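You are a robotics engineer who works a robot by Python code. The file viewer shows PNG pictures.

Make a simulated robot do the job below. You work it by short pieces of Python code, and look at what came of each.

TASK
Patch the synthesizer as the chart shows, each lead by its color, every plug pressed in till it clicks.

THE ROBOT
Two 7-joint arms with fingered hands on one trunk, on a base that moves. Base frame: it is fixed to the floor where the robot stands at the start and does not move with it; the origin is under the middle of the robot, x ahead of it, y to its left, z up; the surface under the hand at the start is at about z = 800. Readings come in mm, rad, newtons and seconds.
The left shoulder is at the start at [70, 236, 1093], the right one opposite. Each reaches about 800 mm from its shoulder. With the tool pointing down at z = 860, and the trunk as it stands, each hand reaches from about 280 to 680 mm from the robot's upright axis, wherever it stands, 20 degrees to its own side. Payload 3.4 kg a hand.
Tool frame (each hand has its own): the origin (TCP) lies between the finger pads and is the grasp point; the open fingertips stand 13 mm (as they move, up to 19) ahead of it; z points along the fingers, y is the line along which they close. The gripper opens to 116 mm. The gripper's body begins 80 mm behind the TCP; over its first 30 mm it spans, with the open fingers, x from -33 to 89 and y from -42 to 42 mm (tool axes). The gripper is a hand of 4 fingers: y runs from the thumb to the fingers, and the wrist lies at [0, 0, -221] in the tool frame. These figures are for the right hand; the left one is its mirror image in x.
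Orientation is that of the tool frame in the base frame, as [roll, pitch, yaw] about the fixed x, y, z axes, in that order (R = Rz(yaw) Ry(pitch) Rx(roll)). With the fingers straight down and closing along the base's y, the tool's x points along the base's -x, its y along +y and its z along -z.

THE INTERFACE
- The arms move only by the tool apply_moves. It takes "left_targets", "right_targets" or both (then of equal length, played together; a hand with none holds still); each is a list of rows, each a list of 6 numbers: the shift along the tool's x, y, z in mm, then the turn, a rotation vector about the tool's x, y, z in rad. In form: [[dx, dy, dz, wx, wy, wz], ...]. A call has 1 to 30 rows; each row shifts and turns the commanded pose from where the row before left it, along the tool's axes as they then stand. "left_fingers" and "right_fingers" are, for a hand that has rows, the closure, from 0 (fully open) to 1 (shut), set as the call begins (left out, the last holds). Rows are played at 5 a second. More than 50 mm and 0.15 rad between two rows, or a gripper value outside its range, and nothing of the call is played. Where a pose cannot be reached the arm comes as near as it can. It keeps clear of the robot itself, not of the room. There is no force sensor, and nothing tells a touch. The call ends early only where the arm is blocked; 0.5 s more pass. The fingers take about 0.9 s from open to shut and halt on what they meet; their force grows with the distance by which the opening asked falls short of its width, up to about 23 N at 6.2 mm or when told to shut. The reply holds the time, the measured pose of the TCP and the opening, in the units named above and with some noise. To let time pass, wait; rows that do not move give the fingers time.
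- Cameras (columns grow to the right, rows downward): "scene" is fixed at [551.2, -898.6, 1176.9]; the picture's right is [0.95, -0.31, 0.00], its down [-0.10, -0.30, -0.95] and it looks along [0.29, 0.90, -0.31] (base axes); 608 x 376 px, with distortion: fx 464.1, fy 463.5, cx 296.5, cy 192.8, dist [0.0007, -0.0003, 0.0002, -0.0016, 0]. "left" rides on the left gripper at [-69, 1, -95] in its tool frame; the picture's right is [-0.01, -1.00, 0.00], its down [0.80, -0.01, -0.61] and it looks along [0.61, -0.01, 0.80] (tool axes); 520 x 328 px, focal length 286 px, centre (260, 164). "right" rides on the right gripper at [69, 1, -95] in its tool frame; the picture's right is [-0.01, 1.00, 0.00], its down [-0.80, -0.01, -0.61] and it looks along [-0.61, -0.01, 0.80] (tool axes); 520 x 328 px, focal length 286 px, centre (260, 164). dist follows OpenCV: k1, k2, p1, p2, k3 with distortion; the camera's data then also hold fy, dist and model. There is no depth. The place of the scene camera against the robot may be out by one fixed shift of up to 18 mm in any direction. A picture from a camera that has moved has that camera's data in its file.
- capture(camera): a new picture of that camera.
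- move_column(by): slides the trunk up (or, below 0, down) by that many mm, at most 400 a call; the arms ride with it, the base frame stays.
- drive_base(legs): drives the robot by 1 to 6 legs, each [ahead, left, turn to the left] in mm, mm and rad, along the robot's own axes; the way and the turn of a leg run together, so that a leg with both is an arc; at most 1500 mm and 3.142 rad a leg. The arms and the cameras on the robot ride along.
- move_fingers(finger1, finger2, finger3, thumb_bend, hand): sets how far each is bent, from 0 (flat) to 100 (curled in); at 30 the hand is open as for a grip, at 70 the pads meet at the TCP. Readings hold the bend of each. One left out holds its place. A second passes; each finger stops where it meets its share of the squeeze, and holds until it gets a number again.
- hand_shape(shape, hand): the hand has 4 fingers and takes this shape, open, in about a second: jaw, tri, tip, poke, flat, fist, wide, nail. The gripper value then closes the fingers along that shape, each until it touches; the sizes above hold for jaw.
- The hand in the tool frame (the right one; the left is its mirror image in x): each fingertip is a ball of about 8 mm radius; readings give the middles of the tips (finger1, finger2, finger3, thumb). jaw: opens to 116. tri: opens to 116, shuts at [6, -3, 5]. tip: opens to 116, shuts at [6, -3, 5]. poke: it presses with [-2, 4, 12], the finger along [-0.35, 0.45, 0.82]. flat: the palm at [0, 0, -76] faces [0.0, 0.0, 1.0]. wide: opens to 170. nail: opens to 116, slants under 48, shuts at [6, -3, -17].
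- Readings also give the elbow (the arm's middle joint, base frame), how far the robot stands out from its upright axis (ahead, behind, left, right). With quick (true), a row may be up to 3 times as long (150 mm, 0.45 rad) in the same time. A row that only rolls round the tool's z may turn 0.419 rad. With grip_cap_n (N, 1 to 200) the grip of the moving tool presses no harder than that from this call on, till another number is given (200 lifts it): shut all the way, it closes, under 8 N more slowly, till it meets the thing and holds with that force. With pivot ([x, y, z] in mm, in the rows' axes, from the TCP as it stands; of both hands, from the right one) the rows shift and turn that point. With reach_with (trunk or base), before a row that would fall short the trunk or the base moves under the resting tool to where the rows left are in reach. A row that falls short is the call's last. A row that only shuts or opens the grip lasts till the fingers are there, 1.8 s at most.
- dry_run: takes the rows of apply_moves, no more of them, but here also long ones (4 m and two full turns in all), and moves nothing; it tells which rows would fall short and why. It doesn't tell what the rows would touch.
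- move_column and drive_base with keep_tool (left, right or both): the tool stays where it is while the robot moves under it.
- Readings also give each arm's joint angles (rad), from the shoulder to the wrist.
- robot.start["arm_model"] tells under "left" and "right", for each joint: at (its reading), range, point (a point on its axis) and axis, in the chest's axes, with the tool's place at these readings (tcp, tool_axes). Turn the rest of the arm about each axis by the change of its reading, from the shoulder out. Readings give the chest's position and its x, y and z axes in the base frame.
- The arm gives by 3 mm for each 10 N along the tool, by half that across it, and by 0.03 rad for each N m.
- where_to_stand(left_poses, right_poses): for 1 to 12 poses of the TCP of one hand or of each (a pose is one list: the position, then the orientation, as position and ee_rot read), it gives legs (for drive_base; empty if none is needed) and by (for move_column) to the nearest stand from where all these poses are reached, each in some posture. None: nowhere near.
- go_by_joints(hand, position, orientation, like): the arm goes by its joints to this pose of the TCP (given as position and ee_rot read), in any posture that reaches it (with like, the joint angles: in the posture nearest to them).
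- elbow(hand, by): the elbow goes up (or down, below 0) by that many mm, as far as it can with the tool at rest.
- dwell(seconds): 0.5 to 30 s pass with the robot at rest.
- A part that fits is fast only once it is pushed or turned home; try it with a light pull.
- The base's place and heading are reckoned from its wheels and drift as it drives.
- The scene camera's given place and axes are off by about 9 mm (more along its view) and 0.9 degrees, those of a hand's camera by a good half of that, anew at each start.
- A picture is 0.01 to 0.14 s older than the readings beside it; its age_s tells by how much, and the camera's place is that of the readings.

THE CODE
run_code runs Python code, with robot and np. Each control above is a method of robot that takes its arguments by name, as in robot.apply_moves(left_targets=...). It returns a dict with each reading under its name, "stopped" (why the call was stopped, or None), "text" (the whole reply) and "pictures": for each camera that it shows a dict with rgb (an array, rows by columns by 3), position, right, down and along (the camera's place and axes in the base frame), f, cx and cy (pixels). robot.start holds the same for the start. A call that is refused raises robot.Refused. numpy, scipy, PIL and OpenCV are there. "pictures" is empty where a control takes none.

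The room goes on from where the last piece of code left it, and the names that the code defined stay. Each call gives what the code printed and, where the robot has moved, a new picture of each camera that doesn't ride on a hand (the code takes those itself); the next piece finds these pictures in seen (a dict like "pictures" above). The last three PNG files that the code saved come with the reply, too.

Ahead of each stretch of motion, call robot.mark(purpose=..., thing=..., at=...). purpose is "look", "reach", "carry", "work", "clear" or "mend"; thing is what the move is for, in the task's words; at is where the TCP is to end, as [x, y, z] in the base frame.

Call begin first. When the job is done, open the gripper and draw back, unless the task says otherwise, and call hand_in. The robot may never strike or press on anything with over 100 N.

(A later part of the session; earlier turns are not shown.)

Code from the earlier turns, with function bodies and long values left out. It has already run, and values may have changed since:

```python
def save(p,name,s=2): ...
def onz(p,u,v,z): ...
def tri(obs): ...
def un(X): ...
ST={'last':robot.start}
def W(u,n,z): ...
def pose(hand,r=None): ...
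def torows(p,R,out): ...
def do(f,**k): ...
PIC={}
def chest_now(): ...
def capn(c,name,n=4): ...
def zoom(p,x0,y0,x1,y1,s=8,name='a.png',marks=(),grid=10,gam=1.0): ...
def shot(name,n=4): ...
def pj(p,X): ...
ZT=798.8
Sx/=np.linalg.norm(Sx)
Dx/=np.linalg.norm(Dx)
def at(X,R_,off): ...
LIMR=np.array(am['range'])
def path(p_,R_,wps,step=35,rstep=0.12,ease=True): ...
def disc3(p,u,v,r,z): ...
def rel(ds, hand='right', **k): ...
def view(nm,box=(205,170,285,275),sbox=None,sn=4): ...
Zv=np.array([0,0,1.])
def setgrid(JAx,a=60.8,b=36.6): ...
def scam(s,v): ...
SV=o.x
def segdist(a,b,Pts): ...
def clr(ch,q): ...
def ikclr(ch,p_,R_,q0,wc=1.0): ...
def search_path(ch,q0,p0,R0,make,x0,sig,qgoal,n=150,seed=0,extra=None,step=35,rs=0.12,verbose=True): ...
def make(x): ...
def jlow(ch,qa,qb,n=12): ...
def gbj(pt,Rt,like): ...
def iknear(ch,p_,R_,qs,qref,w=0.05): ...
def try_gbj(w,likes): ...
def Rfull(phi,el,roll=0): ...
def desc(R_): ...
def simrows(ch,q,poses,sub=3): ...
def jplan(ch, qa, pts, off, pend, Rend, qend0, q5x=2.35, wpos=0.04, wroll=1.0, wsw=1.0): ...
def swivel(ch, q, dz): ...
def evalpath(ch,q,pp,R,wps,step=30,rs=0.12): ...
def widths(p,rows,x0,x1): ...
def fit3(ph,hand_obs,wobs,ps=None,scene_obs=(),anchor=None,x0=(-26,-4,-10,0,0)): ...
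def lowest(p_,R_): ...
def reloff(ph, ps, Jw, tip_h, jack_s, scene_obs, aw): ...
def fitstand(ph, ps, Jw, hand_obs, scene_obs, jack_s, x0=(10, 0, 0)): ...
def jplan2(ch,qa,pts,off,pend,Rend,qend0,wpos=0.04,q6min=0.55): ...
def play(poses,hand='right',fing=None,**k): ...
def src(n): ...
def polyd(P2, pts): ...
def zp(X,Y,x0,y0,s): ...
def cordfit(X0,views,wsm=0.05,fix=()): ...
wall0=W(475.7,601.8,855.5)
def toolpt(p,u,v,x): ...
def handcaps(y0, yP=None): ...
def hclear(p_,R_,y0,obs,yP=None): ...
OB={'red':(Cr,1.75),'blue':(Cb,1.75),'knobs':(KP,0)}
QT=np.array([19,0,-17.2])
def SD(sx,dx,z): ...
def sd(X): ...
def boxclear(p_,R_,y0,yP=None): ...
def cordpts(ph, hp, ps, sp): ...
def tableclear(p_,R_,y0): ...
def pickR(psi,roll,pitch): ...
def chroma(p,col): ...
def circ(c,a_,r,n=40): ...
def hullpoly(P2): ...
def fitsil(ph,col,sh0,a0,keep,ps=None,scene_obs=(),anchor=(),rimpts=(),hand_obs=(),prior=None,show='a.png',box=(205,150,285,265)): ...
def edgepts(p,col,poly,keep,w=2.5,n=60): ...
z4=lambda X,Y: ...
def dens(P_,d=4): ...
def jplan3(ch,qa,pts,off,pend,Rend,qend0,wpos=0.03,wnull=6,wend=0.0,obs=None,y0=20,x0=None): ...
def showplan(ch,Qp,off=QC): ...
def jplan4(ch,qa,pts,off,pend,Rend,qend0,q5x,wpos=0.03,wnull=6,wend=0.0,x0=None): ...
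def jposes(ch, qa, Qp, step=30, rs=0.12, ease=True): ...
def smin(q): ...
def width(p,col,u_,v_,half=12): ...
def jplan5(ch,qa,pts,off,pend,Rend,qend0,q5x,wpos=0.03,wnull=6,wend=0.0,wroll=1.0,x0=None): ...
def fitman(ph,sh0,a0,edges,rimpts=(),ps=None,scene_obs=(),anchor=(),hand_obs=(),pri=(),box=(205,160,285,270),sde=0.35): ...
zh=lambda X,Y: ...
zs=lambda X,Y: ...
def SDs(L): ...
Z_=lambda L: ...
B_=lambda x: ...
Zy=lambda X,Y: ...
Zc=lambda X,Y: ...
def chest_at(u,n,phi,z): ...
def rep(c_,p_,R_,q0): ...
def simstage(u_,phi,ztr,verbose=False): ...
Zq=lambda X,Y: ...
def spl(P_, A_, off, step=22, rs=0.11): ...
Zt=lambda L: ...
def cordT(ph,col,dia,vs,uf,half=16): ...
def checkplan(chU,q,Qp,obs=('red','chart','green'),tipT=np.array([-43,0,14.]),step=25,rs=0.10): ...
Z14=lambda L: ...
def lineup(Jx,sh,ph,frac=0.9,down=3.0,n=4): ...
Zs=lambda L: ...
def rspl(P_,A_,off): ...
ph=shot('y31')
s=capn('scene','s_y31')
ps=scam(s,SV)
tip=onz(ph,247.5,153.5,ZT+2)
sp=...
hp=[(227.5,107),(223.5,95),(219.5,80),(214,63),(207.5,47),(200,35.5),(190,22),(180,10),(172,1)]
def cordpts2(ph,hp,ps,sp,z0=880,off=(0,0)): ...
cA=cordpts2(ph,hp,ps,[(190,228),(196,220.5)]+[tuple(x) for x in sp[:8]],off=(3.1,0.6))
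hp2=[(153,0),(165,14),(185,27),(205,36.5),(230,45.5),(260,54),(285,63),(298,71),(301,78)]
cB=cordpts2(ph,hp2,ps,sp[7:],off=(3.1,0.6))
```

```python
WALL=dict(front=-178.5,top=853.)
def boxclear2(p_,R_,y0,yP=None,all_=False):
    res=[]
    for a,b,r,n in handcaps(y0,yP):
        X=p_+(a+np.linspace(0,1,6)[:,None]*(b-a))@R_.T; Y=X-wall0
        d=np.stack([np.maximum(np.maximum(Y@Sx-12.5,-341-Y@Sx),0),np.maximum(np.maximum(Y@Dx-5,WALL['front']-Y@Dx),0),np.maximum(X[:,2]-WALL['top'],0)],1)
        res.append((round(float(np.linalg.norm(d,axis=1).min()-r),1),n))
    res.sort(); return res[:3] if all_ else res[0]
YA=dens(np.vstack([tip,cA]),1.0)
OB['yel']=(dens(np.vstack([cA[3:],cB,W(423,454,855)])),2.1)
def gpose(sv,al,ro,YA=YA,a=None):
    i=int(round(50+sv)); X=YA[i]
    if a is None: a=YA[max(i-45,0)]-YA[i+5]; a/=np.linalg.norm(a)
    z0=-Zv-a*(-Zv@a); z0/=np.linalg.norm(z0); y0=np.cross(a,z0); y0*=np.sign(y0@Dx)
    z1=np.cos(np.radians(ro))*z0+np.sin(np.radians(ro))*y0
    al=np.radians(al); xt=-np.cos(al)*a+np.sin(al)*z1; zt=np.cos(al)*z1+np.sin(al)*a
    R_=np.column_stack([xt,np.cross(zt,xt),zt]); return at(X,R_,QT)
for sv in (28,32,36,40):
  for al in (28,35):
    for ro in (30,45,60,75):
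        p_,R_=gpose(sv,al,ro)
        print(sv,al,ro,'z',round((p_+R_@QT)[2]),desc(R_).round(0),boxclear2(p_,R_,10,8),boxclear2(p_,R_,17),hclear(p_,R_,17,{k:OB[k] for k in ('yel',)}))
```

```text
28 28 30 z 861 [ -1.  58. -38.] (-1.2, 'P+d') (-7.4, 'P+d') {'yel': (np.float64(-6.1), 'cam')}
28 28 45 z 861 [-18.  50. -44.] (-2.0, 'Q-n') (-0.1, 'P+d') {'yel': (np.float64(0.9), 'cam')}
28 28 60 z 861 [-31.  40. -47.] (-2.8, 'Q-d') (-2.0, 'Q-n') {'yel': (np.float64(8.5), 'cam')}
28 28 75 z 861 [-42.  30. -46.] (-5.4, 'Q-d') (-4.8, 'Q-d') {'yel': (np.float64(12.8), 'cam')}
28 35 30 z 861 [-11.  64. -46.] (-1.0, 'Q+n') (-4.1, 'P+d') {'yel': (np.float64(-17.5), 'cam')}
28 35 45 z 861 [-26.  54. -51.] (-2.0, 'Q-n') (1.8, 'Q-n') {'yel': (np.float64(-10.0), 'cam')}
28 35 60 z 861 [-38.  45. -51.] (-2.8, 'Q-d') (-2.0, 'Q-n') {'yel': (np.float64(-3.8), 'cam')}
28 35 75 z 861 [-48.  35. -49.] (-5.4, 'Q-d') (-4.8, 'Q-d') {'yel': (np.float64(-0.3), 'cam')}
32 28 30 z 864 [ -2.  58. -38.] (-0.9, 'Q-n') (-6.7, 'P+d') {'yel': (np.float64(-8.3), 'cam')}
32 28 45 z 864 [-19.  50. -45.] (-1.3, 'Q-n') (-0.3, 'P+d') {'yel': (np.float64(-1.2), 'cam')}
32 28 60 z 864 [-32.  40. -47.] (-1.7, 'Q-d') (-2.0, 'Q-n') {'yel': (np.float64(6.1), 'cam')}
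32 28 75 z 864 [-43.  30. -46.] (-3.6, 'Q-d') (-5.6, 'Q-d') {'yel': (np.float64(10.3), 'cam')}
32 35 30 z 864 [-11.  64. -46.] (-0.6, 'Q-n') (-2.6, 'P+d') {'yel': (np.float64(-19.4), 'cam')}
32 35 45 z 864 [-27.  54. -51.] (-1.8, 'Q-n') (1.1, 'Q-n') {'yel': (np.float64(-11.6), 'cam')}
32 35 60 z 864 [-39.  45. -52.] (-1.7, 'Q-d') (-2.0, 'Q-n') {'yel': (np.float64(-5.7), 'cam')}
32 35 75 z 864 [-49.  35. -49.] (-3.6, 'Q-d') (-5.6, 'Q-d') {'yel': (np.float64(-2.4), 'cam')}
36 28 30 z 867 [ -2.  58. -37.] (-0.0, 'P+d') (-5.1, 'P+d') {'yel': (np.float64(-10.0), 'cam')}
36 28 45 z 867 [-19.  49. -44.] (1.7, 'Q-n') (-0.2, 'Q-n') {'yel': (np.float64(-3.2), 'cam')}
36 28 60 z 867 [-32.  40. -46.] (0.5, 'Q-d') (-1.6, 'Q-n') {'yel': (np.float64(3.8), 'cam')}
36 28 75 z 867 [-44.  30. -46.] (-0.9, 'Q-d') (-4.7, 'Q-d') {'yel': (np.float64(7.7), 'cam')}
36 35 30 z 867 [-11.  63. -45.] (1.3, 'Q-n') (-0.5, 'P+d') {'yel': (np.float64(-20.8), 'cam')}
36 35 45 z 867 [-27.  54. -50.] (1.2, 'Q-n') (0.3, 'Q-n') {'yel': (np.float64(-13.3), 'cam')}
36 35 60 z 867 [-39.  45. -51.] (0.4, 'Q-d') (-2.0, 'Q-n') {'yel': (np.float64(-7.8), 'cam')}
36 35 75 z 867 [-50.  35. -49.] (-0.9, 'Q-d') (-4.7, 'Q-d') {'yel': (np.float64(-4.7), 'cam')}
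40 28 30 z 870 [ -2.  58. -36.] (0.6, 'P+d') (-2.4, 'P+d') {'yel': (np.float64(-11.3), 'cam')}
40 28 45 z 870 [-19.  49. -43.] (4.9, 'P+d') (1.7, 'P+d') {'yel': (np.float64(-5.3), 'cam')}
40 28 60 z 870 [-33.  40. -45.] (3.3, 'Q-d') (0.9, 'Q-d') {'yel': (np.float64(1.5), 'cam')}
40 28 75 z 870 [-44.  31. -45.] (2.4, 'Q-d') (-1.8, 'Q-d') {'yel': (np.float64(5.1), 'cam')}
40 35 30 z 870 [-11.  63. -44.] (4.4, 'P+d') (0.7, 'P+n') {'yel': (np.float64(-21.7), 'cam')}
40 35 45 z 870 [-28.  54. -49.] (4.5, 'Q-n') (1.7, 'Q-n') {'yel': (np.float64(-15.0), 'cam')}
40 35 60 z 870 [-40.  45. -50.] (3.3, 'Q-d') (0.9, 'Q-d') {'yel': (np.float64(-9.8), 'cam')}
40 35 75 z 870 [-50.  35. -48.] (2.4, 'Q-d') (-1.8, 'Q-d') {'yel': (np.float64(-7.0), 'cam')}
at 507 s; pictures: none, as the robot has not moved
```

```python
q=np.array(ST['last']['right_joint angles']); ch=chest_now()
pg,Rg=gpose(37,28,50)
for back in (0,20,40,55,70):
    p_=pg-back*Rg[:,2]; print(back,sd(p_+Rg@QT),hclear(p_,Rg,20,{k:OB[k] for k in ('yel','red','chart')}))
p0,R0=pose('right')
pre=pg-55*Rg[:,2]
poses=path(p0,R0,[(pre,Rg)],step=25,rstep=0.09)
Qs,e=simrows(ch,q,poses+[(pg,Rg)]); print(len(poses),e)
for (p_,R_),qq in zip(poses+[(pg,Rg)],Qs): print(sd(p_+R_@QT),qq.round(2),clr(ch,qq).round(0),{k:(float(v[0]),v[1]) for k,v in hclear(p_,R_,25,{k:OB[k] for k in ('yel','red','chart')}).items()})
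print(LIMR.T)
print(robot.dry_run(right_targets=torows(p0,R0,poses+[(pg,Rg)]))['text'])
```

```text
0 [ -70.6 -178.5  867.6] {'yel': (np.float64(-1.1), 'cam'), 'red': (np.float64(57.5), 'Q+d'), 'chart': (np.float64(29.2), 'cam')}
20 [ -70.8 -192.4  882. ] {'yel': (np.float64(12.0), 'cam'), 'red': (np.float64(69.2), 'Q+d'), 'chart': (np.float64(26.4), 'Q-p')}
40 [ -71.  -206.2  896.5] {'yel': (np.float64(29.4), 'cam'), 'red': (np.float64(81.8), 'Q+d'), 'chart': (np.float64(20.9), 'Q-p')}
55 [ -71.2 -216.5  907.3] {'yel': (np.float64(38.1), 'Q+m'), 'red': (np.float64(91.4), 'Q+d'), 'chart': (np.float64(21.4), 'Q-p')}
70 [ -71.4 -226.9  918.2] {'yel': (np.float64(42.4), 'Q+m'), 'red': (np.float64(100.2), 'Q+d'), 'chart': (np.float64(27.5), 'Q-p')}
9 3.2637085189621714e-06
[-162.7 -210.9 1049.5] [-0.87  1.31 -1.49  2.03  1.95  1.77  1.29] [342. 325. 197.] {'yel': (122.3, 'Q-n'), 'red': (110.9, 'Q+d'), 'chart': (178.6, 'Q-d')}
[-150.5 -212.  1030.9] [-0.82  1.3  -1.45  2.07  2.07  1.72  1.23] [337. 312. 183.] {'yel': (101.6, 'Q-n'), 'red': (102.6, 'Q+d'), 'chart': (160.6, 'Q-d')}
[-138.3 -212.9 1012.2] [-0.78  1.29 -1.41  2.1   2.2   1.67  1.16] [330. 296. 169.] {'yel': (82.3, 'Q-n'), 'red': (97.6, 'Q+d'), 'chart': (138.8, 'Q-p')}
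[-126.  -213.8  993.4] [-0.73  1.26 -1.36  2.11  2.34  1.63  1.08] [322. 279. 155.] {'yel': (65.6, 'Q-n'), 'red': (92.8, 'Q+p'), 'chart': (116.7, 'Q-p')}
[-113.8 -214.6  974.4] [-0.68  1.23 -1.31  2.1   2.47  1.61  0.99] [312. 260. 142.] {'yel': (53.7, 'Q-n'), 'red': (89.0, 'Q+p'), 'chart': (94.4, 'Q-p')}
[-101.6 -215.3  955.4] [-0.62  1.18 -1.26  2.08  2.61  1.59  0.91] [300. 241. 130.] {'yel': (45.7, 'Q+n'), 'red': (88.9, 'Q+p'), 'chart': (72.2, 'Q-p')}
[ -89.4 -215.8  936.2] [-0.56  1.13 -1.21  2.03  2.74  1.59  0.82] [286. 222. 118.] {'yel': (38.4, 'Q+d'), 'red': (92.4, 'Q+p'), 'chart': (50.3, 'Q-p')}
[ -77.2 -216.3  917. ] [-0.51  1.06 -1.16  1.96  2.86  1.59  0.73] [270. 203. 104.] {'yel': (37.8, 'Q+m'), 'red': (92.7, 'Q+d'), 'chart': (28.9, 'Q-p')}
[ -71.2 -216.5  907.3] [-0.6   0.99 -1.    1.92  2.85  1.58  0.62] [274. 198.  97.] {'yel': (37.4, 'Q+m'), 'red': (90.7, 'Q+d'), 'chart': (19.1, 'Q-p')}
[ -70.6 -178.5  867.6] [-0.58  0.95 -0.96  1.72  2.86  1.4   0.62] [268. 155.  97.] {'yel': (-1.1, 'cam'), 'red': (57.9, 'Q+d'), 'chart': (29.2, 'cam')}
[[-1.15 -0.4  -2.57  0.03 -2.86 -2.01 -3.  ]
 [ 2.97  2.57  2.57  2.51  2.86  2.01  3.  ]]
every row is in reach
right fingertips at the last pose, as now bent (base frame): [[636.0, -32.0, 856.0], [592.0, -18.0, 861.0], [618.0, 15.0, 838.0], [644.0, -23.0, 850.0]]
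at 507 s; pictures: scene
```

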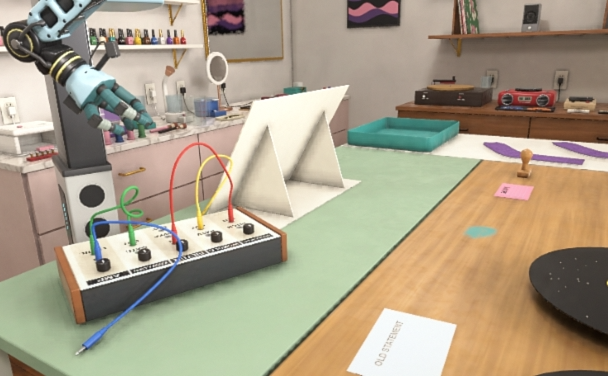

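```python
print(OB['chart'][1])
pg,Rg=gpose(37,28,47)
pre=pg-52*Rg[:,2]
robot.mark(purpose='reach',thing='yellow lead, free plug',at=[float(x) for x in pg])
poses=path(p0,R0,[(pre,Rg)],step=25,rstep=0.09)
r=play(poses,fing=0.76,grip_cap_n=10)
ph=shot('y32'); s=capn('scene','s_y32'); save(ph,'a.png'); save(s,'b.png'); print(r['right_fingertips'],r['right_shape'],r['chest position'],desc(ph['R']),desc(Rg))
```

```text
2.0
t 509.0 None [486.6 374.4 885.9] [486.  374.2 884.4] [-0.548, 1.051, -1.094, 1.937, 2.861, 1.536, 0.674]
[[18.8, 21.9, -17.5], [-19.4, 22.0, -18.7], [-18.6, -21.9, -17.8], [19.0, -21.9, -17.0]] nail [487.2, 402.1, 1421.2] [-21.43  48.22 -44.32] [-21.05  48.16 -44.12]
at 509 s; pictures: scene, a.png, b.png
```

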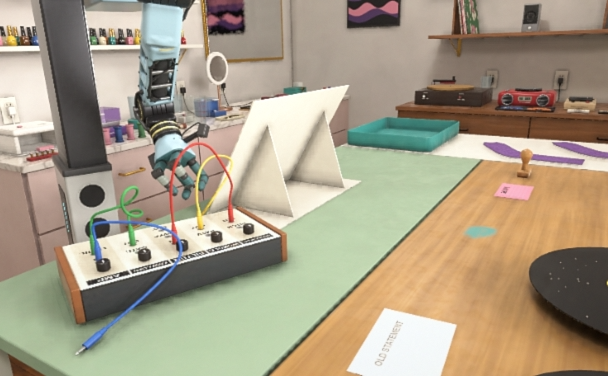

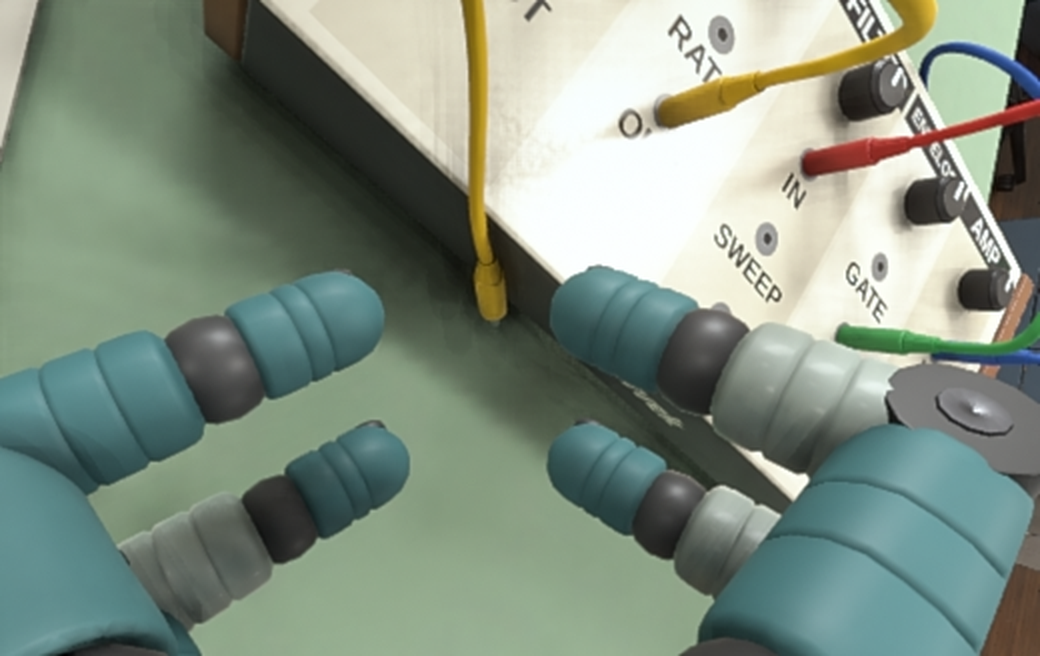

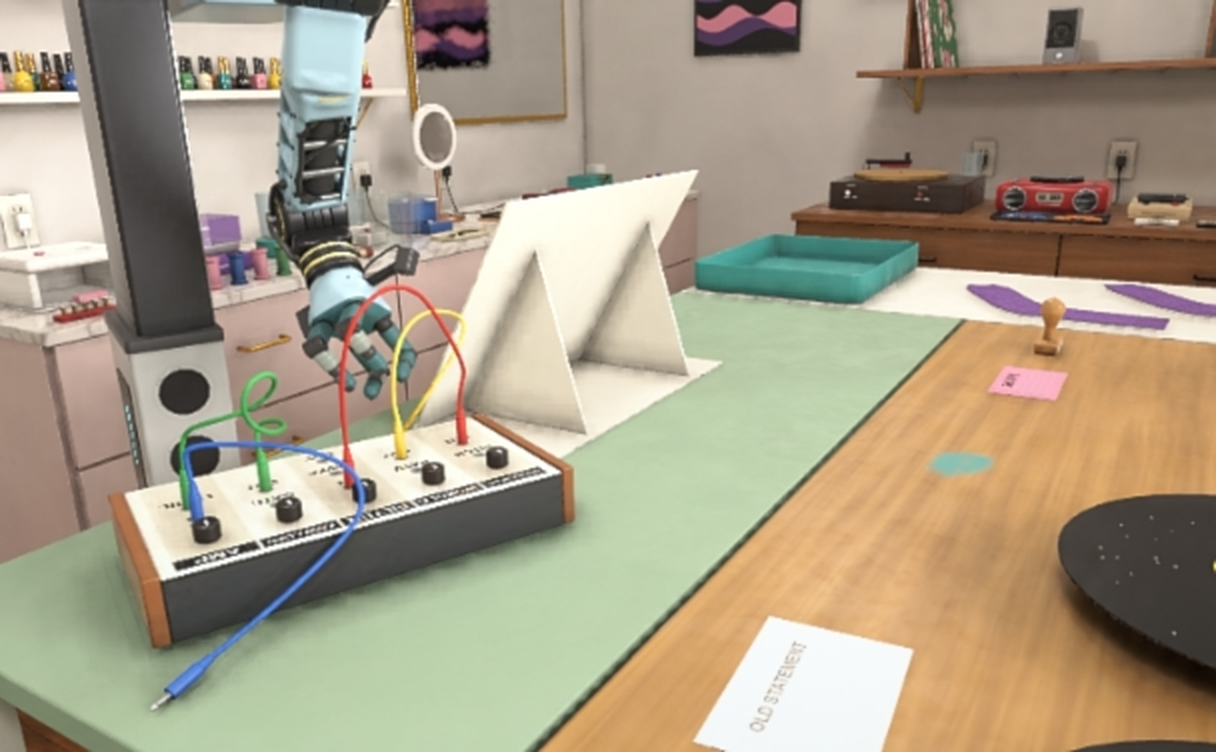

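```python
p1=PIC['y31']; ps=scam(s,SV)
zoom(ph,200,70,290,180,9,'a.png',gam=0.6,marks=[tuple(x) for x in pj(ph,YA[[0,14,38,50,70,87,100]])])
# edge
for uv in [(130,4),(180,52),(230,96),(275,140),(380,229)]:
    print('top',sd(onz(ph,*uv,853)))
for uv in [(123,32),(180,83),(225,126)]:
    print('bot',sd(onz(ph,*uv,ZT)))
for nm,uv in [('sweep',(383,119)),('rate',(361,17)),('gate',(440,133))]:
    J=disc3(ph,*uv,7,853); print(nm,un(J[0]).round(1),sd(J[0]),J[1:])
J=disc3(p1,322,79.5,6,853); print('rate y31',un(J[0]).round(1),sd(J[0]),J[1:])
X,e=tri([(ph,*pj(ph,disc3(ph,361,17,7,853)[0])),(p1,*pj(p1,J[0]))]); print(un(X),sd(X),e)
cs=[(v,*width(ph,'yellow',int(round(np.interp(v,[0,60,100,125],[236,239,238.5,242]))),v)) for v in range(5,126,12)]
print(np.round(cs,1))
```

```text
zoom a.png px = 200-0.5+X/9, 70-0.5+Y/9
top [ -11.3 -178.   853. ]
top [ -39.  -178.4  853. ]
top [ -71.  -177.1  853. ]
top [-107.4 -177.8  853. ]
top [-221.6 -172.1  853. ]
bot [  -7.8 -174.   798.8]
bot [ -51.1 -174.3  798.8]
bot [ -93.3 -176.2  798.8]
sweep [367.5 432.1 853. ] [-169.3 -108.8  853. ] (np.float64(12.229198454259658), 48, np.float64(0.07232486265917756))
rate [408.5 490.4 853. ] [-107.7  -73.   853. ] (np.float64(12.212733570288602), 39, np.float64(0.13011793789366033))
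gate [296.6 440.1 853. ] [-230.4  -71.9  853. ] (np.float64(12.336661463058439), 36, np.float64(0.28203019683004443))
rate y31 [407.9 486.8 853. ] [-109.7  -76.   853. ] (np.float64(12.10091949976275), 48, np.float64(0.1242513728096727))
[408.39 488.77 852.62] [-108.5  -74.5  852.6] [array([-0.8,  2.7]), array([ 0.4, -1.5])]
[[  5.  236.6  10.3]
 [ 17.  238.    9.6]
 [ 29.  238.8   9.2]
 [ 41.  239.    9.1]
 [ 53.  239.1   8.6]
 [ 65.  238.9   8. ]
 [ 77.  238.3   7.9]
 [ 89.  238.1   7.5]
 [101.  237.8   7.7]
 [113.  239.1   7.7]
 [125.  241.4   7.6]]
at 509 s; pictures: a.png
```

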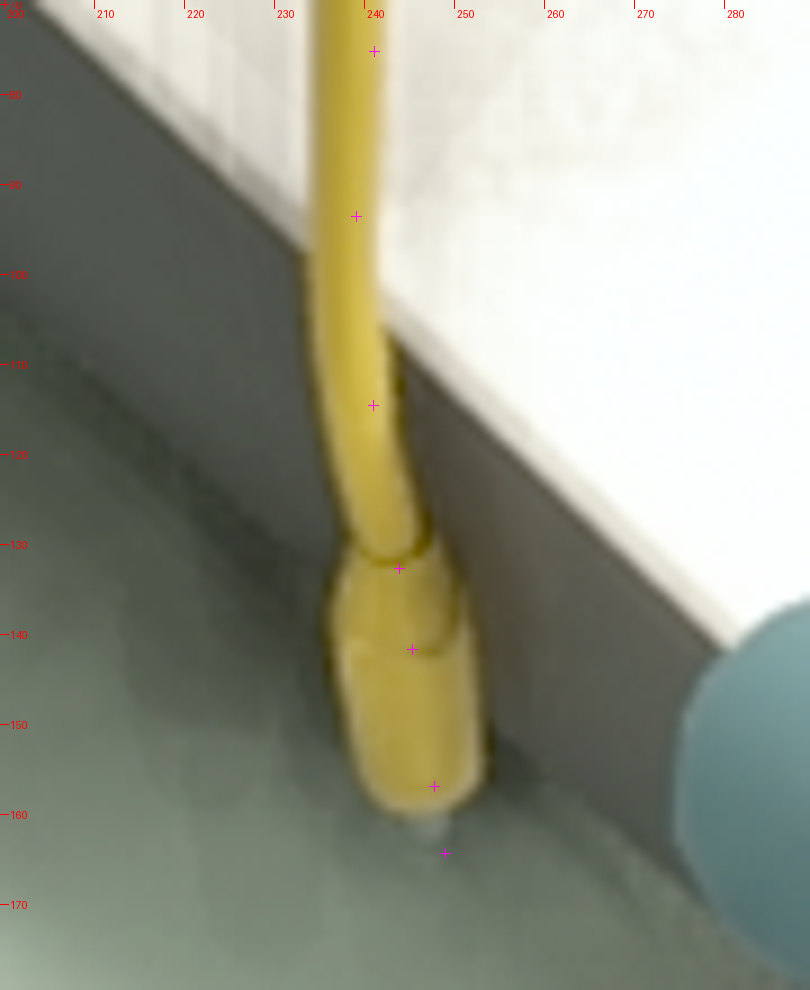

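```python
Jw3=tri([(ph,*pj(ph,W(423,454,853)))]+[(p1,*pj(p1,W(423,454,853)))])[0]
# scene offset from SWEEP / RATE as this picture reads them
zoom(s,150,200,250,250,10,'a.png',gam=1.6,marks=[tuple(pj(ps,W(367.5,432.1,853))+np.array([3.1,.6])),tuple(pj(ps,W(408.5,490.4,853))+np.array([3.1,.6]))])
hp=[(c[1],c[0]) for c in cs[::-1]]
c2=cordpts2(ph,hp,ps,[(184,235),(190,228),(196,220.5)]+[tuple(x) for x in sp[:8]],off=(3.1,0.6))
print('by y31')
l1=np.array([(247.5,153.5),(242,145),(227.5,107),(223.5,95),(219.5,80),(214,63),(207.5,47),(200,35.5)])
c3=cordpts2(ph,hp,p1,l1)
cT=cordT(ph,'yellow',4.18,list(range(29,126,12)),lambda v:np.interp(v,[0,60,100,125],[236,239,238.5,242]))
print([sd(B_(x)) for x in cT])
```

```text
zoom a.png px = 150-0.5+X/10, 200-0.5+Y/10
(np.float64(241.39999999999935), 125) [472.8 399.1 847. ] [ -87.5 -182.9  847. ] 0.12 [197.5 218.8]
(np.float64(239.14999999999935), 113) [479.4 403.4 856. ] [ -79.7 -181.7  856. ] 0.16 [201.1 213.8]
(np.float64(237.8499999999994), 101) [484.4 407.6 863. ] [ -73.5 -180.   863. ] 0.02 [204.2 210. ]
(np.float64(238.14999999999935), 89) [488.3 411.3 870. ] [ -68.3 -178.2  870. ] 0.05 [206.7 206.3]
(np.float64(238.34999999999934), 77) [492.1 414.5 877. ] [ -63.6 -177.   877. ] 0.11 [209.  202.6]
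(np.float64(238.89999999999932), 65) [495.6 417.  884. ] [ -59.3 -176.2  884. ] 0.1 [210.9 198.9]
(np.float64(239.0999999999993), 53) [498.5 419.7 889. ] [ -55.6 -174.9  889. ] 0.14 [212.8 196.2]
(np.float64(239.04999999999927), 41) [501.7 421.4 895. ] [ -52.  -174.7  895. ] 0.17 [214.3 193. ]
(np.float64(238.79999999999922), 29) [504.1 423.6 899. ] [ -48.8 -173.7  899. ] 0.08 [215.9 190.8]
(np.float64(237.99999999999926), 17) [506.7 425.3 903. ] [ -45.8 -173.2  903. ] 0.12 [217.3 188.6]
(np.float64(236.6499999999993), 5) [509.3 426.6 907. ] [ -42.9 -173.2  907. ] 0.01 [218.6 186.4]
by y31
(np.float64(241.39999999999935), 125) [472.4 399.3 846. ] [ -87.8 -182.5  846. ] 0.05 [230.9 116.1]
(np.float64(239.14999999999935), 113) [478.6 403.8 854. ] [ -80.2 -181.   854. ] 0.01 [227.7 107.5]
(np.float64(237.8499999999994), 101) [483.6 408.1 861. ] [ -74.  -179.2  861. ] 0.18 [225.3  99.7]
(np.float64(238.14999999999935), 89) [487.9 411.6 869. ] [ -68.6 -177.8  869. ] 0.06 [222.8  92. ]
(np.float64(238.34999999999934), 77) [491.4 415.1 875. ] [ -64.  -176.1  875. ] 0.16 [221.1  85.3]
(np.float64(238.89999999999932), 65) [494.5 418.1 881. ] [ -59.8 -174.7  881. ] 0.15 [219.3  78.8]
(np.float64(239.0999999999993), 53) [497.8 420.5 887. ] [ -55.9 -173.9  887. ] 0.05 [217.   72.6]
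(np.float64(239.04999999999927), 41) [500.6 422.8 892. ] [ -52.3 -173.   892. ] 0.11 [215.1  66.8]
(np.float64(238.79999999999922), 29) [503.1 425.1 896. ] [ -49.1 -171.9  896. ] 0.19 [213.7  61.6]
(np.float64(237.99999999999926), 17) [506.  426.4 901. ] [ -45.9 -172.   901. ] 0.27 [211.   56.4]
(np.float64(236.6499999999993), 5) [508.4 428.3 904. ] [ -43.  -171.2  904. ] 0.08 [209.6  51.8]
29.0 238.8 9.2 [44.8  0.2 46.3]
41.0 239.0 9.1 [40.1  0.2 44.5]
53.0 239.1 8.5 [32.9 -0.4 50.6]
65.0 238.9 8.0 [25.3 -1.2 55.9]
77.0 238.3 7.9 [19.6 -1.6 53.9]
89.0 238.0 7.7 [13.  -2.1 53.7]
101.0 237.9 7.8 [ 8.7 -2.1 48. ]
113.0 239.2 7.8 [ 2.9 -1.6 45.4]
125.0 241.4 7.6 [-4.8 -0.8 45.8]
[array([ -51.3, -158.2,  872.8]), array([ -54.8, -161.8,  871.9]), array([ -59.4, -161.6,  863.6]), array([ -64.3, -162.3,  855.7]), array([ -68.2, -166.6,  854.2]), array([ -72.6, -170.3,  851. ]), array([ -76. , -176.2,  853.2]), array([ -80.7, -180.5,  852.7]), array([ -86.8, -183.6,  849.1])]
at 509 s; pictures: a.png
```

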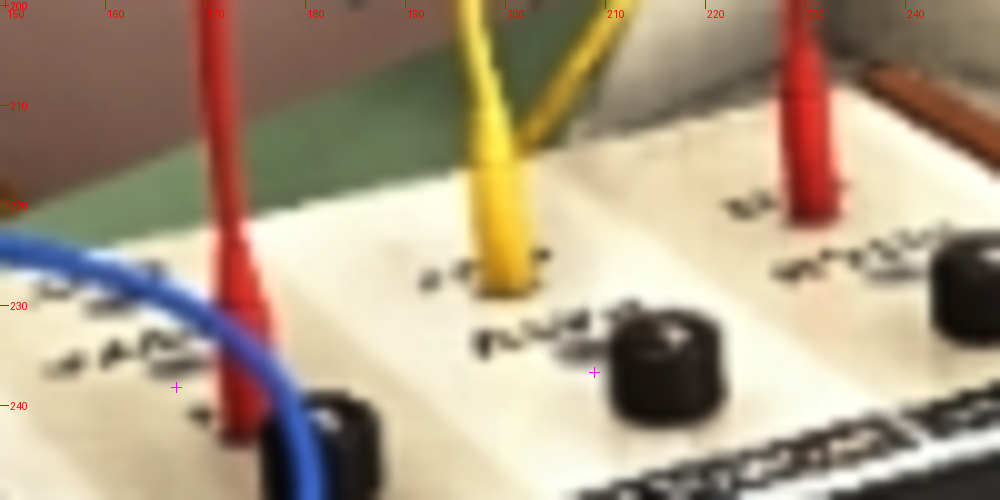

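```python
WALL['front']=-177.5
tip2,e=tri([(ph,247.5,162.5),(p1,247.5,153.5)]); print(sd(tip2),e)
tip2=onz(ph,247.3,162.5,ZT+0.5); print(sd(tip2))
YA2=dens(np.vstack([tip2,c3]),1.0)
print('relief end px',pj(ph,YA2[50]),'shoulder',pj(ph,YA2[38]))
for sv in (30,33,36):
  for al in (25,30):
    for ro in (35,42,49):
        p_,R_=gpose(sv,al,ro,YA2)
        print(sv,al,ro,'z',round((p_+R_@QT)[2]),desc(R_).round(0),boxclear2(p_,R_,10,8),boxclear2(p_,R_,14),boxclear2(p_,R_,17),hclear(p_,R_,17,{k:OB[k] for k in ('yel',)}))
```

```text
[-125.  -186.5  798. ] [array([-0.2,  0.5]), array([ 0.2, -0.2])]
[-124.3 -186.5  799.3]
relief end px [242.59 132.52] shoulder [243.95 141.11]
30 25 35 z 861 [ -5.  53. -38.] (-1.4, 'Q-n') (-3.3, 'P+d') (-5.1, 'P+d') {'yel': (np.float64(-0.9), 'cam')}
30 25 42 z 861 [-13.  49. -41.] (-2.0, 'Q-n') (-0.1, 'Q-n') (-1.8, 'P+d') {'yel': (np.float64(2.4), 'cam')}
30 25 49 z 861 [-20.  45. -43.] (-2.0, 'Q-n') (-1.7, 'Q-n') (-0.0, 'Q-n') {'yel': (np.float64(6.0), 'cam')}
30 30 35 z 861 [-11.  57. -43.] (-1.0, 'Q-n') (-1.1, 'P+d') (-3.0, 'P+d') {'yel': (np.float64(-9.4), 'cam')}
30 30 42 z 861 [-18.  53. -45.] (-2.0, 'Q-n') (0.3, 'Q-n') (0.4, 'P+d') {'yel': (np.float64(-5.9), 'cam')}
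30 30 49 z 861 [-25.  48. -47.] (-2.0, 'Q-n') (-1.3, 'Q-n') (0.4, 'Q-n') {'yel': (np.float64(-2.0), 'cam')}
33 25 35 z 863 [ -5.  53. -38.] (-1.5, 'Q-n') (-3.0, 'P+d') (-4.8, 'P+d') {'yel': (np.float64(-2.3), 'cam')}
33 25 42 z 863 [-13.  49. -41.] (-1.5, 'Q-n') (-0.6, 'Q-n') (-1.8, 'P+d') {'yel': (np.float64(0.9), 'cam')}
33 25 49 z 863 [-20.  45. -43.] (-1.3, 'Q-n') (-2.0, 'Q-n') (-0.6, 'Q-n') {'yel': (np.float64(4.5), 'cam')}
33 30 35 z 863 [-11.  57. -42.] (-1.5, 'Q-n') (-0.6, 'P+d') (-2.7, 'P+d') {'yel': (np.float64(-10.6), 'cam')}
33 30 42 z 863 [-19.  53. -45.] (-1.9, 'Q-n') (-0.2, 'Q-n') (0.4, 'P+d') {'yel': (np.float64(-7.2), 'cam')}
33 30 49 z 863 [-25.  48. -47.] (-1.7, 'Q-n') (-1.8, 'Q-n') (-0.1, 'Q-n') {'yel': (np.float64(-3.3), 'cam')}
36 25 35 z 866 [ -6.  53. -38.] (0.9, 'Q-n') (-2.5, 'P+d') (-4.5, 'P+d') {'yel': (np.float64(-3.8), 'cam')}
36 25 42 z 866 [-14.  49. -41.] (1.0, 'Q-n') (-0.4, 'Q-n') (-1.7, 'P+d') {'yel': (np.float64(-0.8), 'cam')}
36 25 49 z 866 [-21.  45. -43.] (1.1, 'Q-n') (-0.8, 'Q-n') (-1.1, 'Q-n') {'yel': (np.float64(2.8), 'cam')}
36 30 35 z 866 [-11.  57. -42.] (0.6, 'Q-n') (-0.3, 'P+d') (-1.8, 'P+d') {'yel': (np.float64(-12.0), 'cam')}
36 30 42 z 866 [-19.  53. -45.] (0.6, 'Q-n') (-0.4, 'Q-n') (1.0, 'P+d') {'yel': (np.float64(-8.6), 'cam')}
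36 30 49 z 866 [-26.  48. -47.] (0.7, 'Q-n') (-1.2, 'Q-n') (-0.7, 'Q-n') {'yel': (np.float64(-4.8), 'cam')}
at 509 s; pictures: none, as the robot has not moved
```

```python
pg,Rg=gpose(37,27,47,YA2); pg=pg+1.8*Rg[:,1]
print(boxclear2(pg,Rg,10,8,True),boxclear2(pg,Rg,14,None,True),boxclear2(pg,Rg,16,None,True),hclear(pg,Rg,15,{k:OB[k] for k in ('yel','chart')}))
p0,R0=pose('right')
robot.mark(purpose='reach',thing='yellow lead, free plug',at=[float(x) for x in pg])
poses=path(p0,R0,[(pg-14*Rg[:,2],Rg)],step=14)
r=play(poses,fing=0.87)
ph=shot('y33'); s=capn('scene','s_y33'); save(ph,'a.png'); zoom(s,150,120,260,240,7,'b.png'); print(r['right_fingertips'],desc(ph['R']),desc(Rg))
print((YA2[[0,38,50,70,87,100]]-ph['t'])@ph['R'], pj(ph,YA2[[0,38,50,70,87,100]]))
```

```text
[(2.5, 'Q-d'), (2.6, 'Q-n'), (5.1, 'P+d')] [(0.7, 'Q-n'), (2.1, 'P+d'), (2.3, 'Q-d')] [(-0.2, 'Q-n'), (1.3, 'P+d'), (2.4, 'Q-d')] {'yel': (np.float64(-2.9), 'cam'), 'chart': (np.float64(33.1), 'cam')}
t 510.2 None [475.5 399.4 856.2] [475.7 398.8 855.9] [-0.527, 1.018, -1.08, 1.782, 2.857, 1.421, 0.682]
zoom b.png px = 150-0.5+X/7, 120-0.5+Y/7
[[18.3, 14.7, -18.2], [-18.7, 15.6, -17.9], [-19.1, -15.0, -17.9], [19.1, -15.0, -17.9]] [-21.1   47.81 -43.86] [-21.07  47.52 -43.77]
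[[-56.82   0.14  39.52]
 [-24.2   -0.57  20.06]
 [-13.89  -0.8   13.91]
 [  3.83  -1.54   4.74]
 [ 19.13  -1.06  -2.56]
 [ 30.82  -0.    -8.12]] [[245.98 199.28]
 [241.45 181.48]
 [239.55 173.99]
 [234.81 155.94]
 [232.53 134.52]
 [232.39 113.51]]
at 510 s; pictures: scene, a.png, b.png
```

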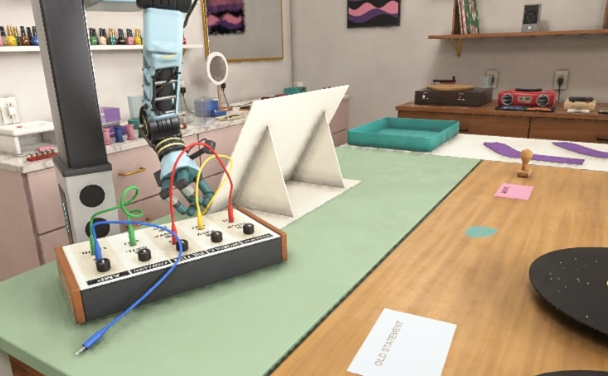

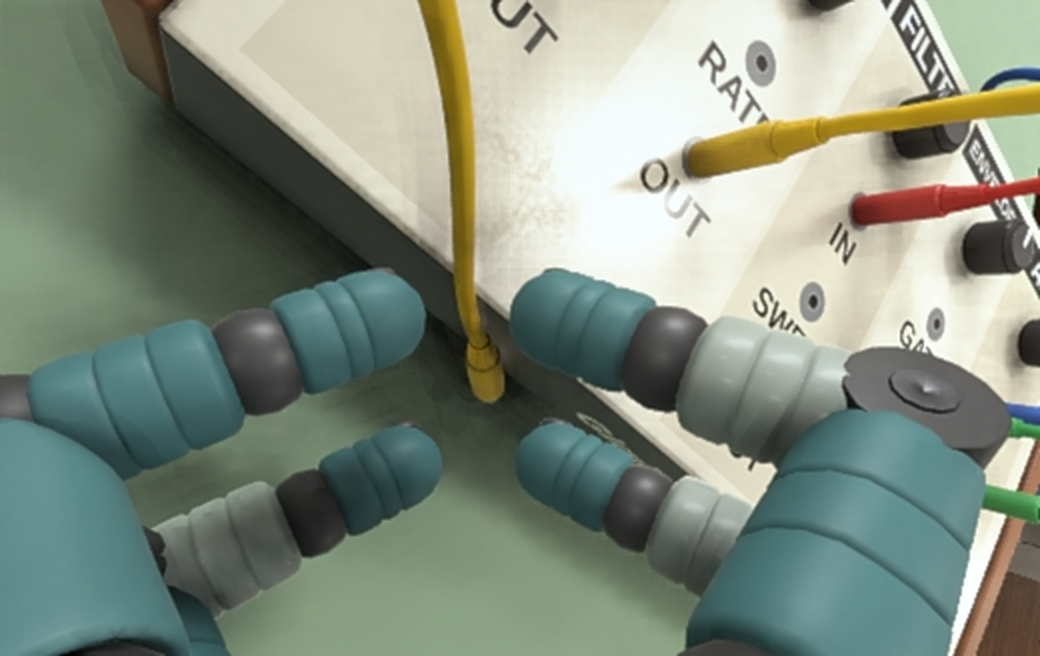

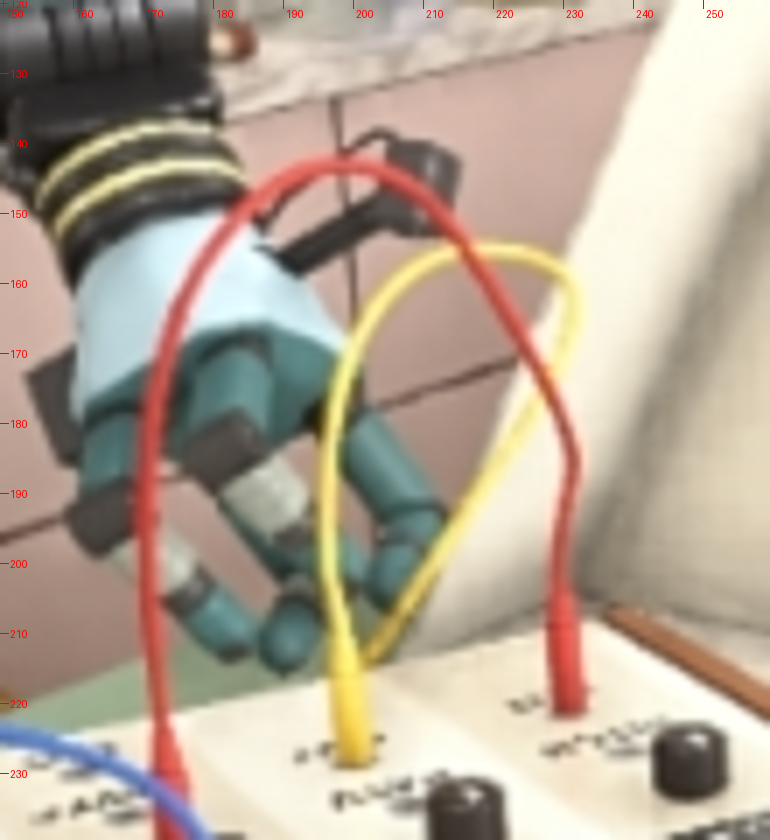

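```python
cT=cordT(ph,'yellow',4.18,list(range(60,150,12)),lambda v:np.interp(v,[0,60,100,150],[218,230,231,233]))
p0,R0=pose('right')
pg2=ph['t']+ph['R']@np.array([0,0.3,14.6])
r=play(path(p0,R0,[(p0+(pg2-ph['t']),R0)],step=8))
ph=shot('y34'); s=capn('scene','s_y34'); save(ph,'a.png'); zoom(s,150,120,260,240,7,'b.png'); print(r['right_fingertips'],desc(ph['R']))
print((YA2[[0,38,50,70,87,100]]-ph['t'])@ph['R'], pj(ph,YA2[[0,38,50,70,87,100]]))
cT=cordT(ph,'yellow',4.18,list(range(60,200,12)),lambda v:np.interp(v,[0,60,100,150,200],[210,222,228,231,237]))
```

```text
60.0 229.6 13.6 [47.3 -0.  -4.7]
72.0 230.4 13.3 [43.7  0.  -5. ]
84.0 231.2 12.4 [38.2 -0.4 -1.2]
96.0 231.4 11.8 [33.  -0.8  0.9]
108.0 231.6 11.3 [27.5 -1.2  2.4]
120.0 231.4 10.2 [18.4 -2.4  9.7]
132.0 231.3 10.1 [13.9 -2.5  7.8]
144.0 232.2 10.0 [ 9.2 -2.4  5.9]
t 511.2 None [470.5 407.8 845.6] [471.7 408.7 845.5] [-0.518, 1.007, -1.075, 1.723, 2.857, 1.372, 0.682]
zoom b.png px = 150-0.5+X/7, 120-0.5+Y/7
[[18.3, 14.7, -18.2], [-18.5, 15.7, -16.7], [-18.8, -15.7, -18.2], [19.1, -15.0, -17.9]] [-21.05  47.76 -43.88]
[[-56.58  -2.16  24.28]
 [-23.93  -2.84   4.85]
 [-13.62  -3.05  -1.29]
 [  4.11  -3.78 -10.44]
 [ 19.42  -3.29 -17.73]
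 [ 31.11  -2.21 -23.27]] [[241.5  216.76]
 [235.51 201.76]
 [232.93 195.3 ]
 [226.62 178.7 ]
 [222.79 158.12]
 [221.32 137.27]]
60.0 216.5 17.3 [ 53.2  -1.5 -22.8]
72.0 218.6 16.9 [ 50.3  -1.2 -23.2]
84.0 220.4 16.0 [ 46.5  -1.3 -21.4]
96.0 221.9 15.2 [ 42.4  -1.4 -19.8]
108.0 223.1 14.2 [ 37.3  -1.7 -17. ]
120.0 223.9 13.2 [ 31.5  -2.3 -13.7]
132.0 224.4 13.3 [ 28.8  -2.1 -16.5]
144.0 225.5 12.9 [ 24.2  -2.1 -16.5]
156.0 226.0 13.3 [ 22.8  -1.6 -21.1]
168.0 227.3 12.5 [ 15.6  -2.  -18.2]
180.0 229.9 11.5 [  4.9  -2.3 -12.1]
192.0 234.3 11.0 [-3.8 -1.3 -9.5]
at 511 s; pictures: scene, a.png, b.png
```

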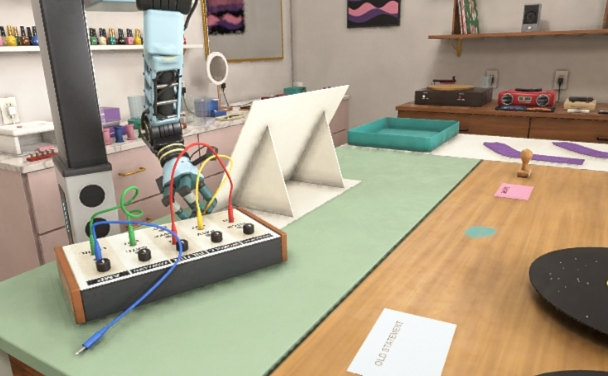

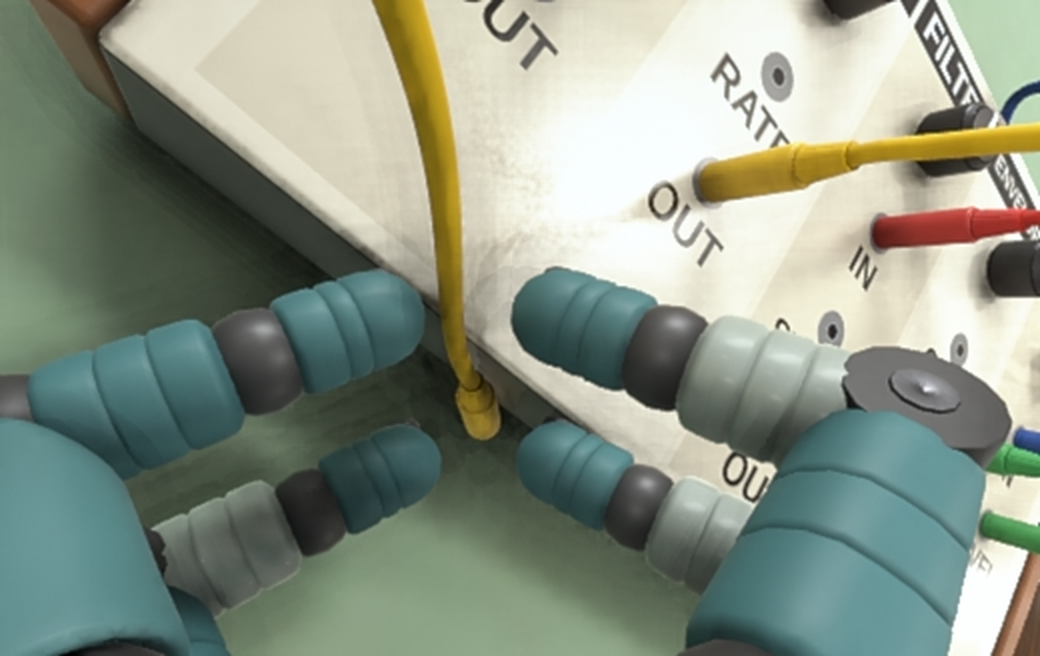

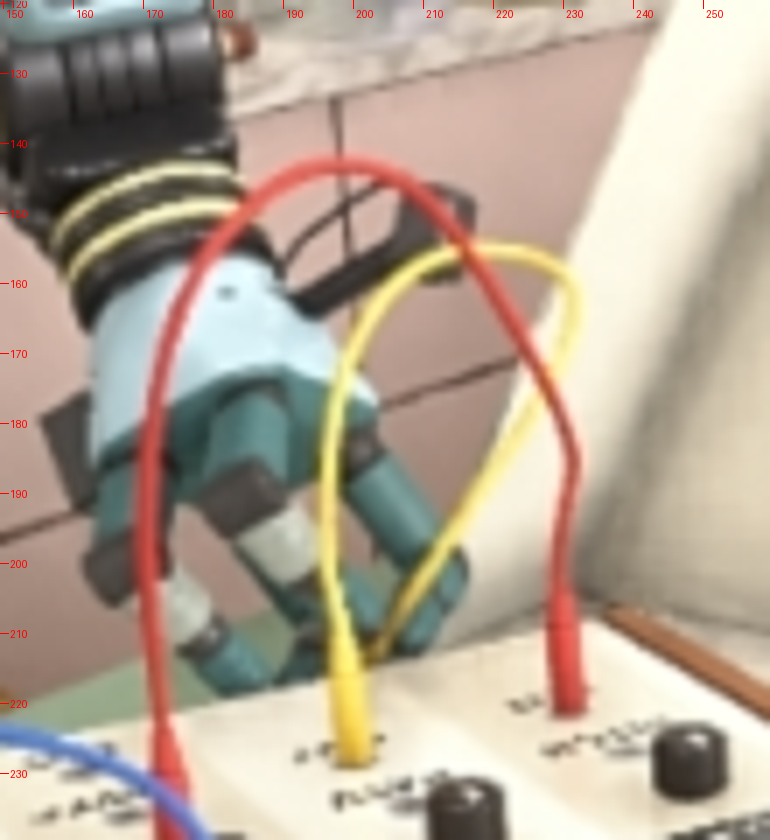

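```python
r=do(robot.apply_moves,right_targets=[[0]*6],right_fingers=1.0,grip_cap_n=10)
ph=shot('y35'); s=capn('scene','s_y35'); save(ph,'a.png'); zoom(s,150,120,260,240,7,'b.png'); print(r['right_fingertips'],r['right_finger_gap'],r['right_bend'],un(ph['t']))
cT=cordT(ph,'yellow',4.18,list(range(60,130,12)),lambda v:np.interp(v,[0,60,100,150,200],[215,227,232,235,237]))
```

```text
zoom b.png px = 150-0.5+X/7, 120-0.5+Y/7
[[19.7, 9.8, -17.0], [-19.0, 6.6, -15.0], [-19.1, -5.5, -15.8], [19.1, -8.0, -17.8]] 0.0 [74.0, 76.0, 76.0, 53.0] [470.76 407.87 845.74]
60.0 227.9 1.9 [-128.8  -56.2  543.5]
code333:14: RuntimeWarning: divide by zero encountered in scalar divide
  d=dia*286/(w/np.sqrt(1+s_**2)); Xc=ph['position']+d*(ph['along']+ph['right']*(c-ph['cx'])/286+ph['down']*(v_-ph['cy'])/286); out.append(ph['R'].T@(Xc-ph['t'])); print(v_,round(c,1),round(w,1),out[-1].round(1))
code333:14: RuntimeWarning: invalid value encountered in matmul
  d=dia*286/(w/np.sqrt(1+s_**2)); Xc=ph['position']+d*(ph['along']+ph['right']*(c-ph['cx'])/286+ph['down']*(v_-ph['cy'])/286); out.append(ph['R'].T@(Xc-ph['t'])); print(v_,round(c,1),round(w,1),out[-1].round(1))
72.0 228.0 0.0 [nan nan nan]
84.0 230.0 0.0 [nan nan nan]
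96.0 232.0 0.0 [nan nan nan]
108.0 225.1 15.1 [ 39.1  -0.7 -20.5]
120.0 227.2 13.9 [ 33.1  -0.8 -16.7]
at 513 s; pictures: scene, a.png, b.png
```

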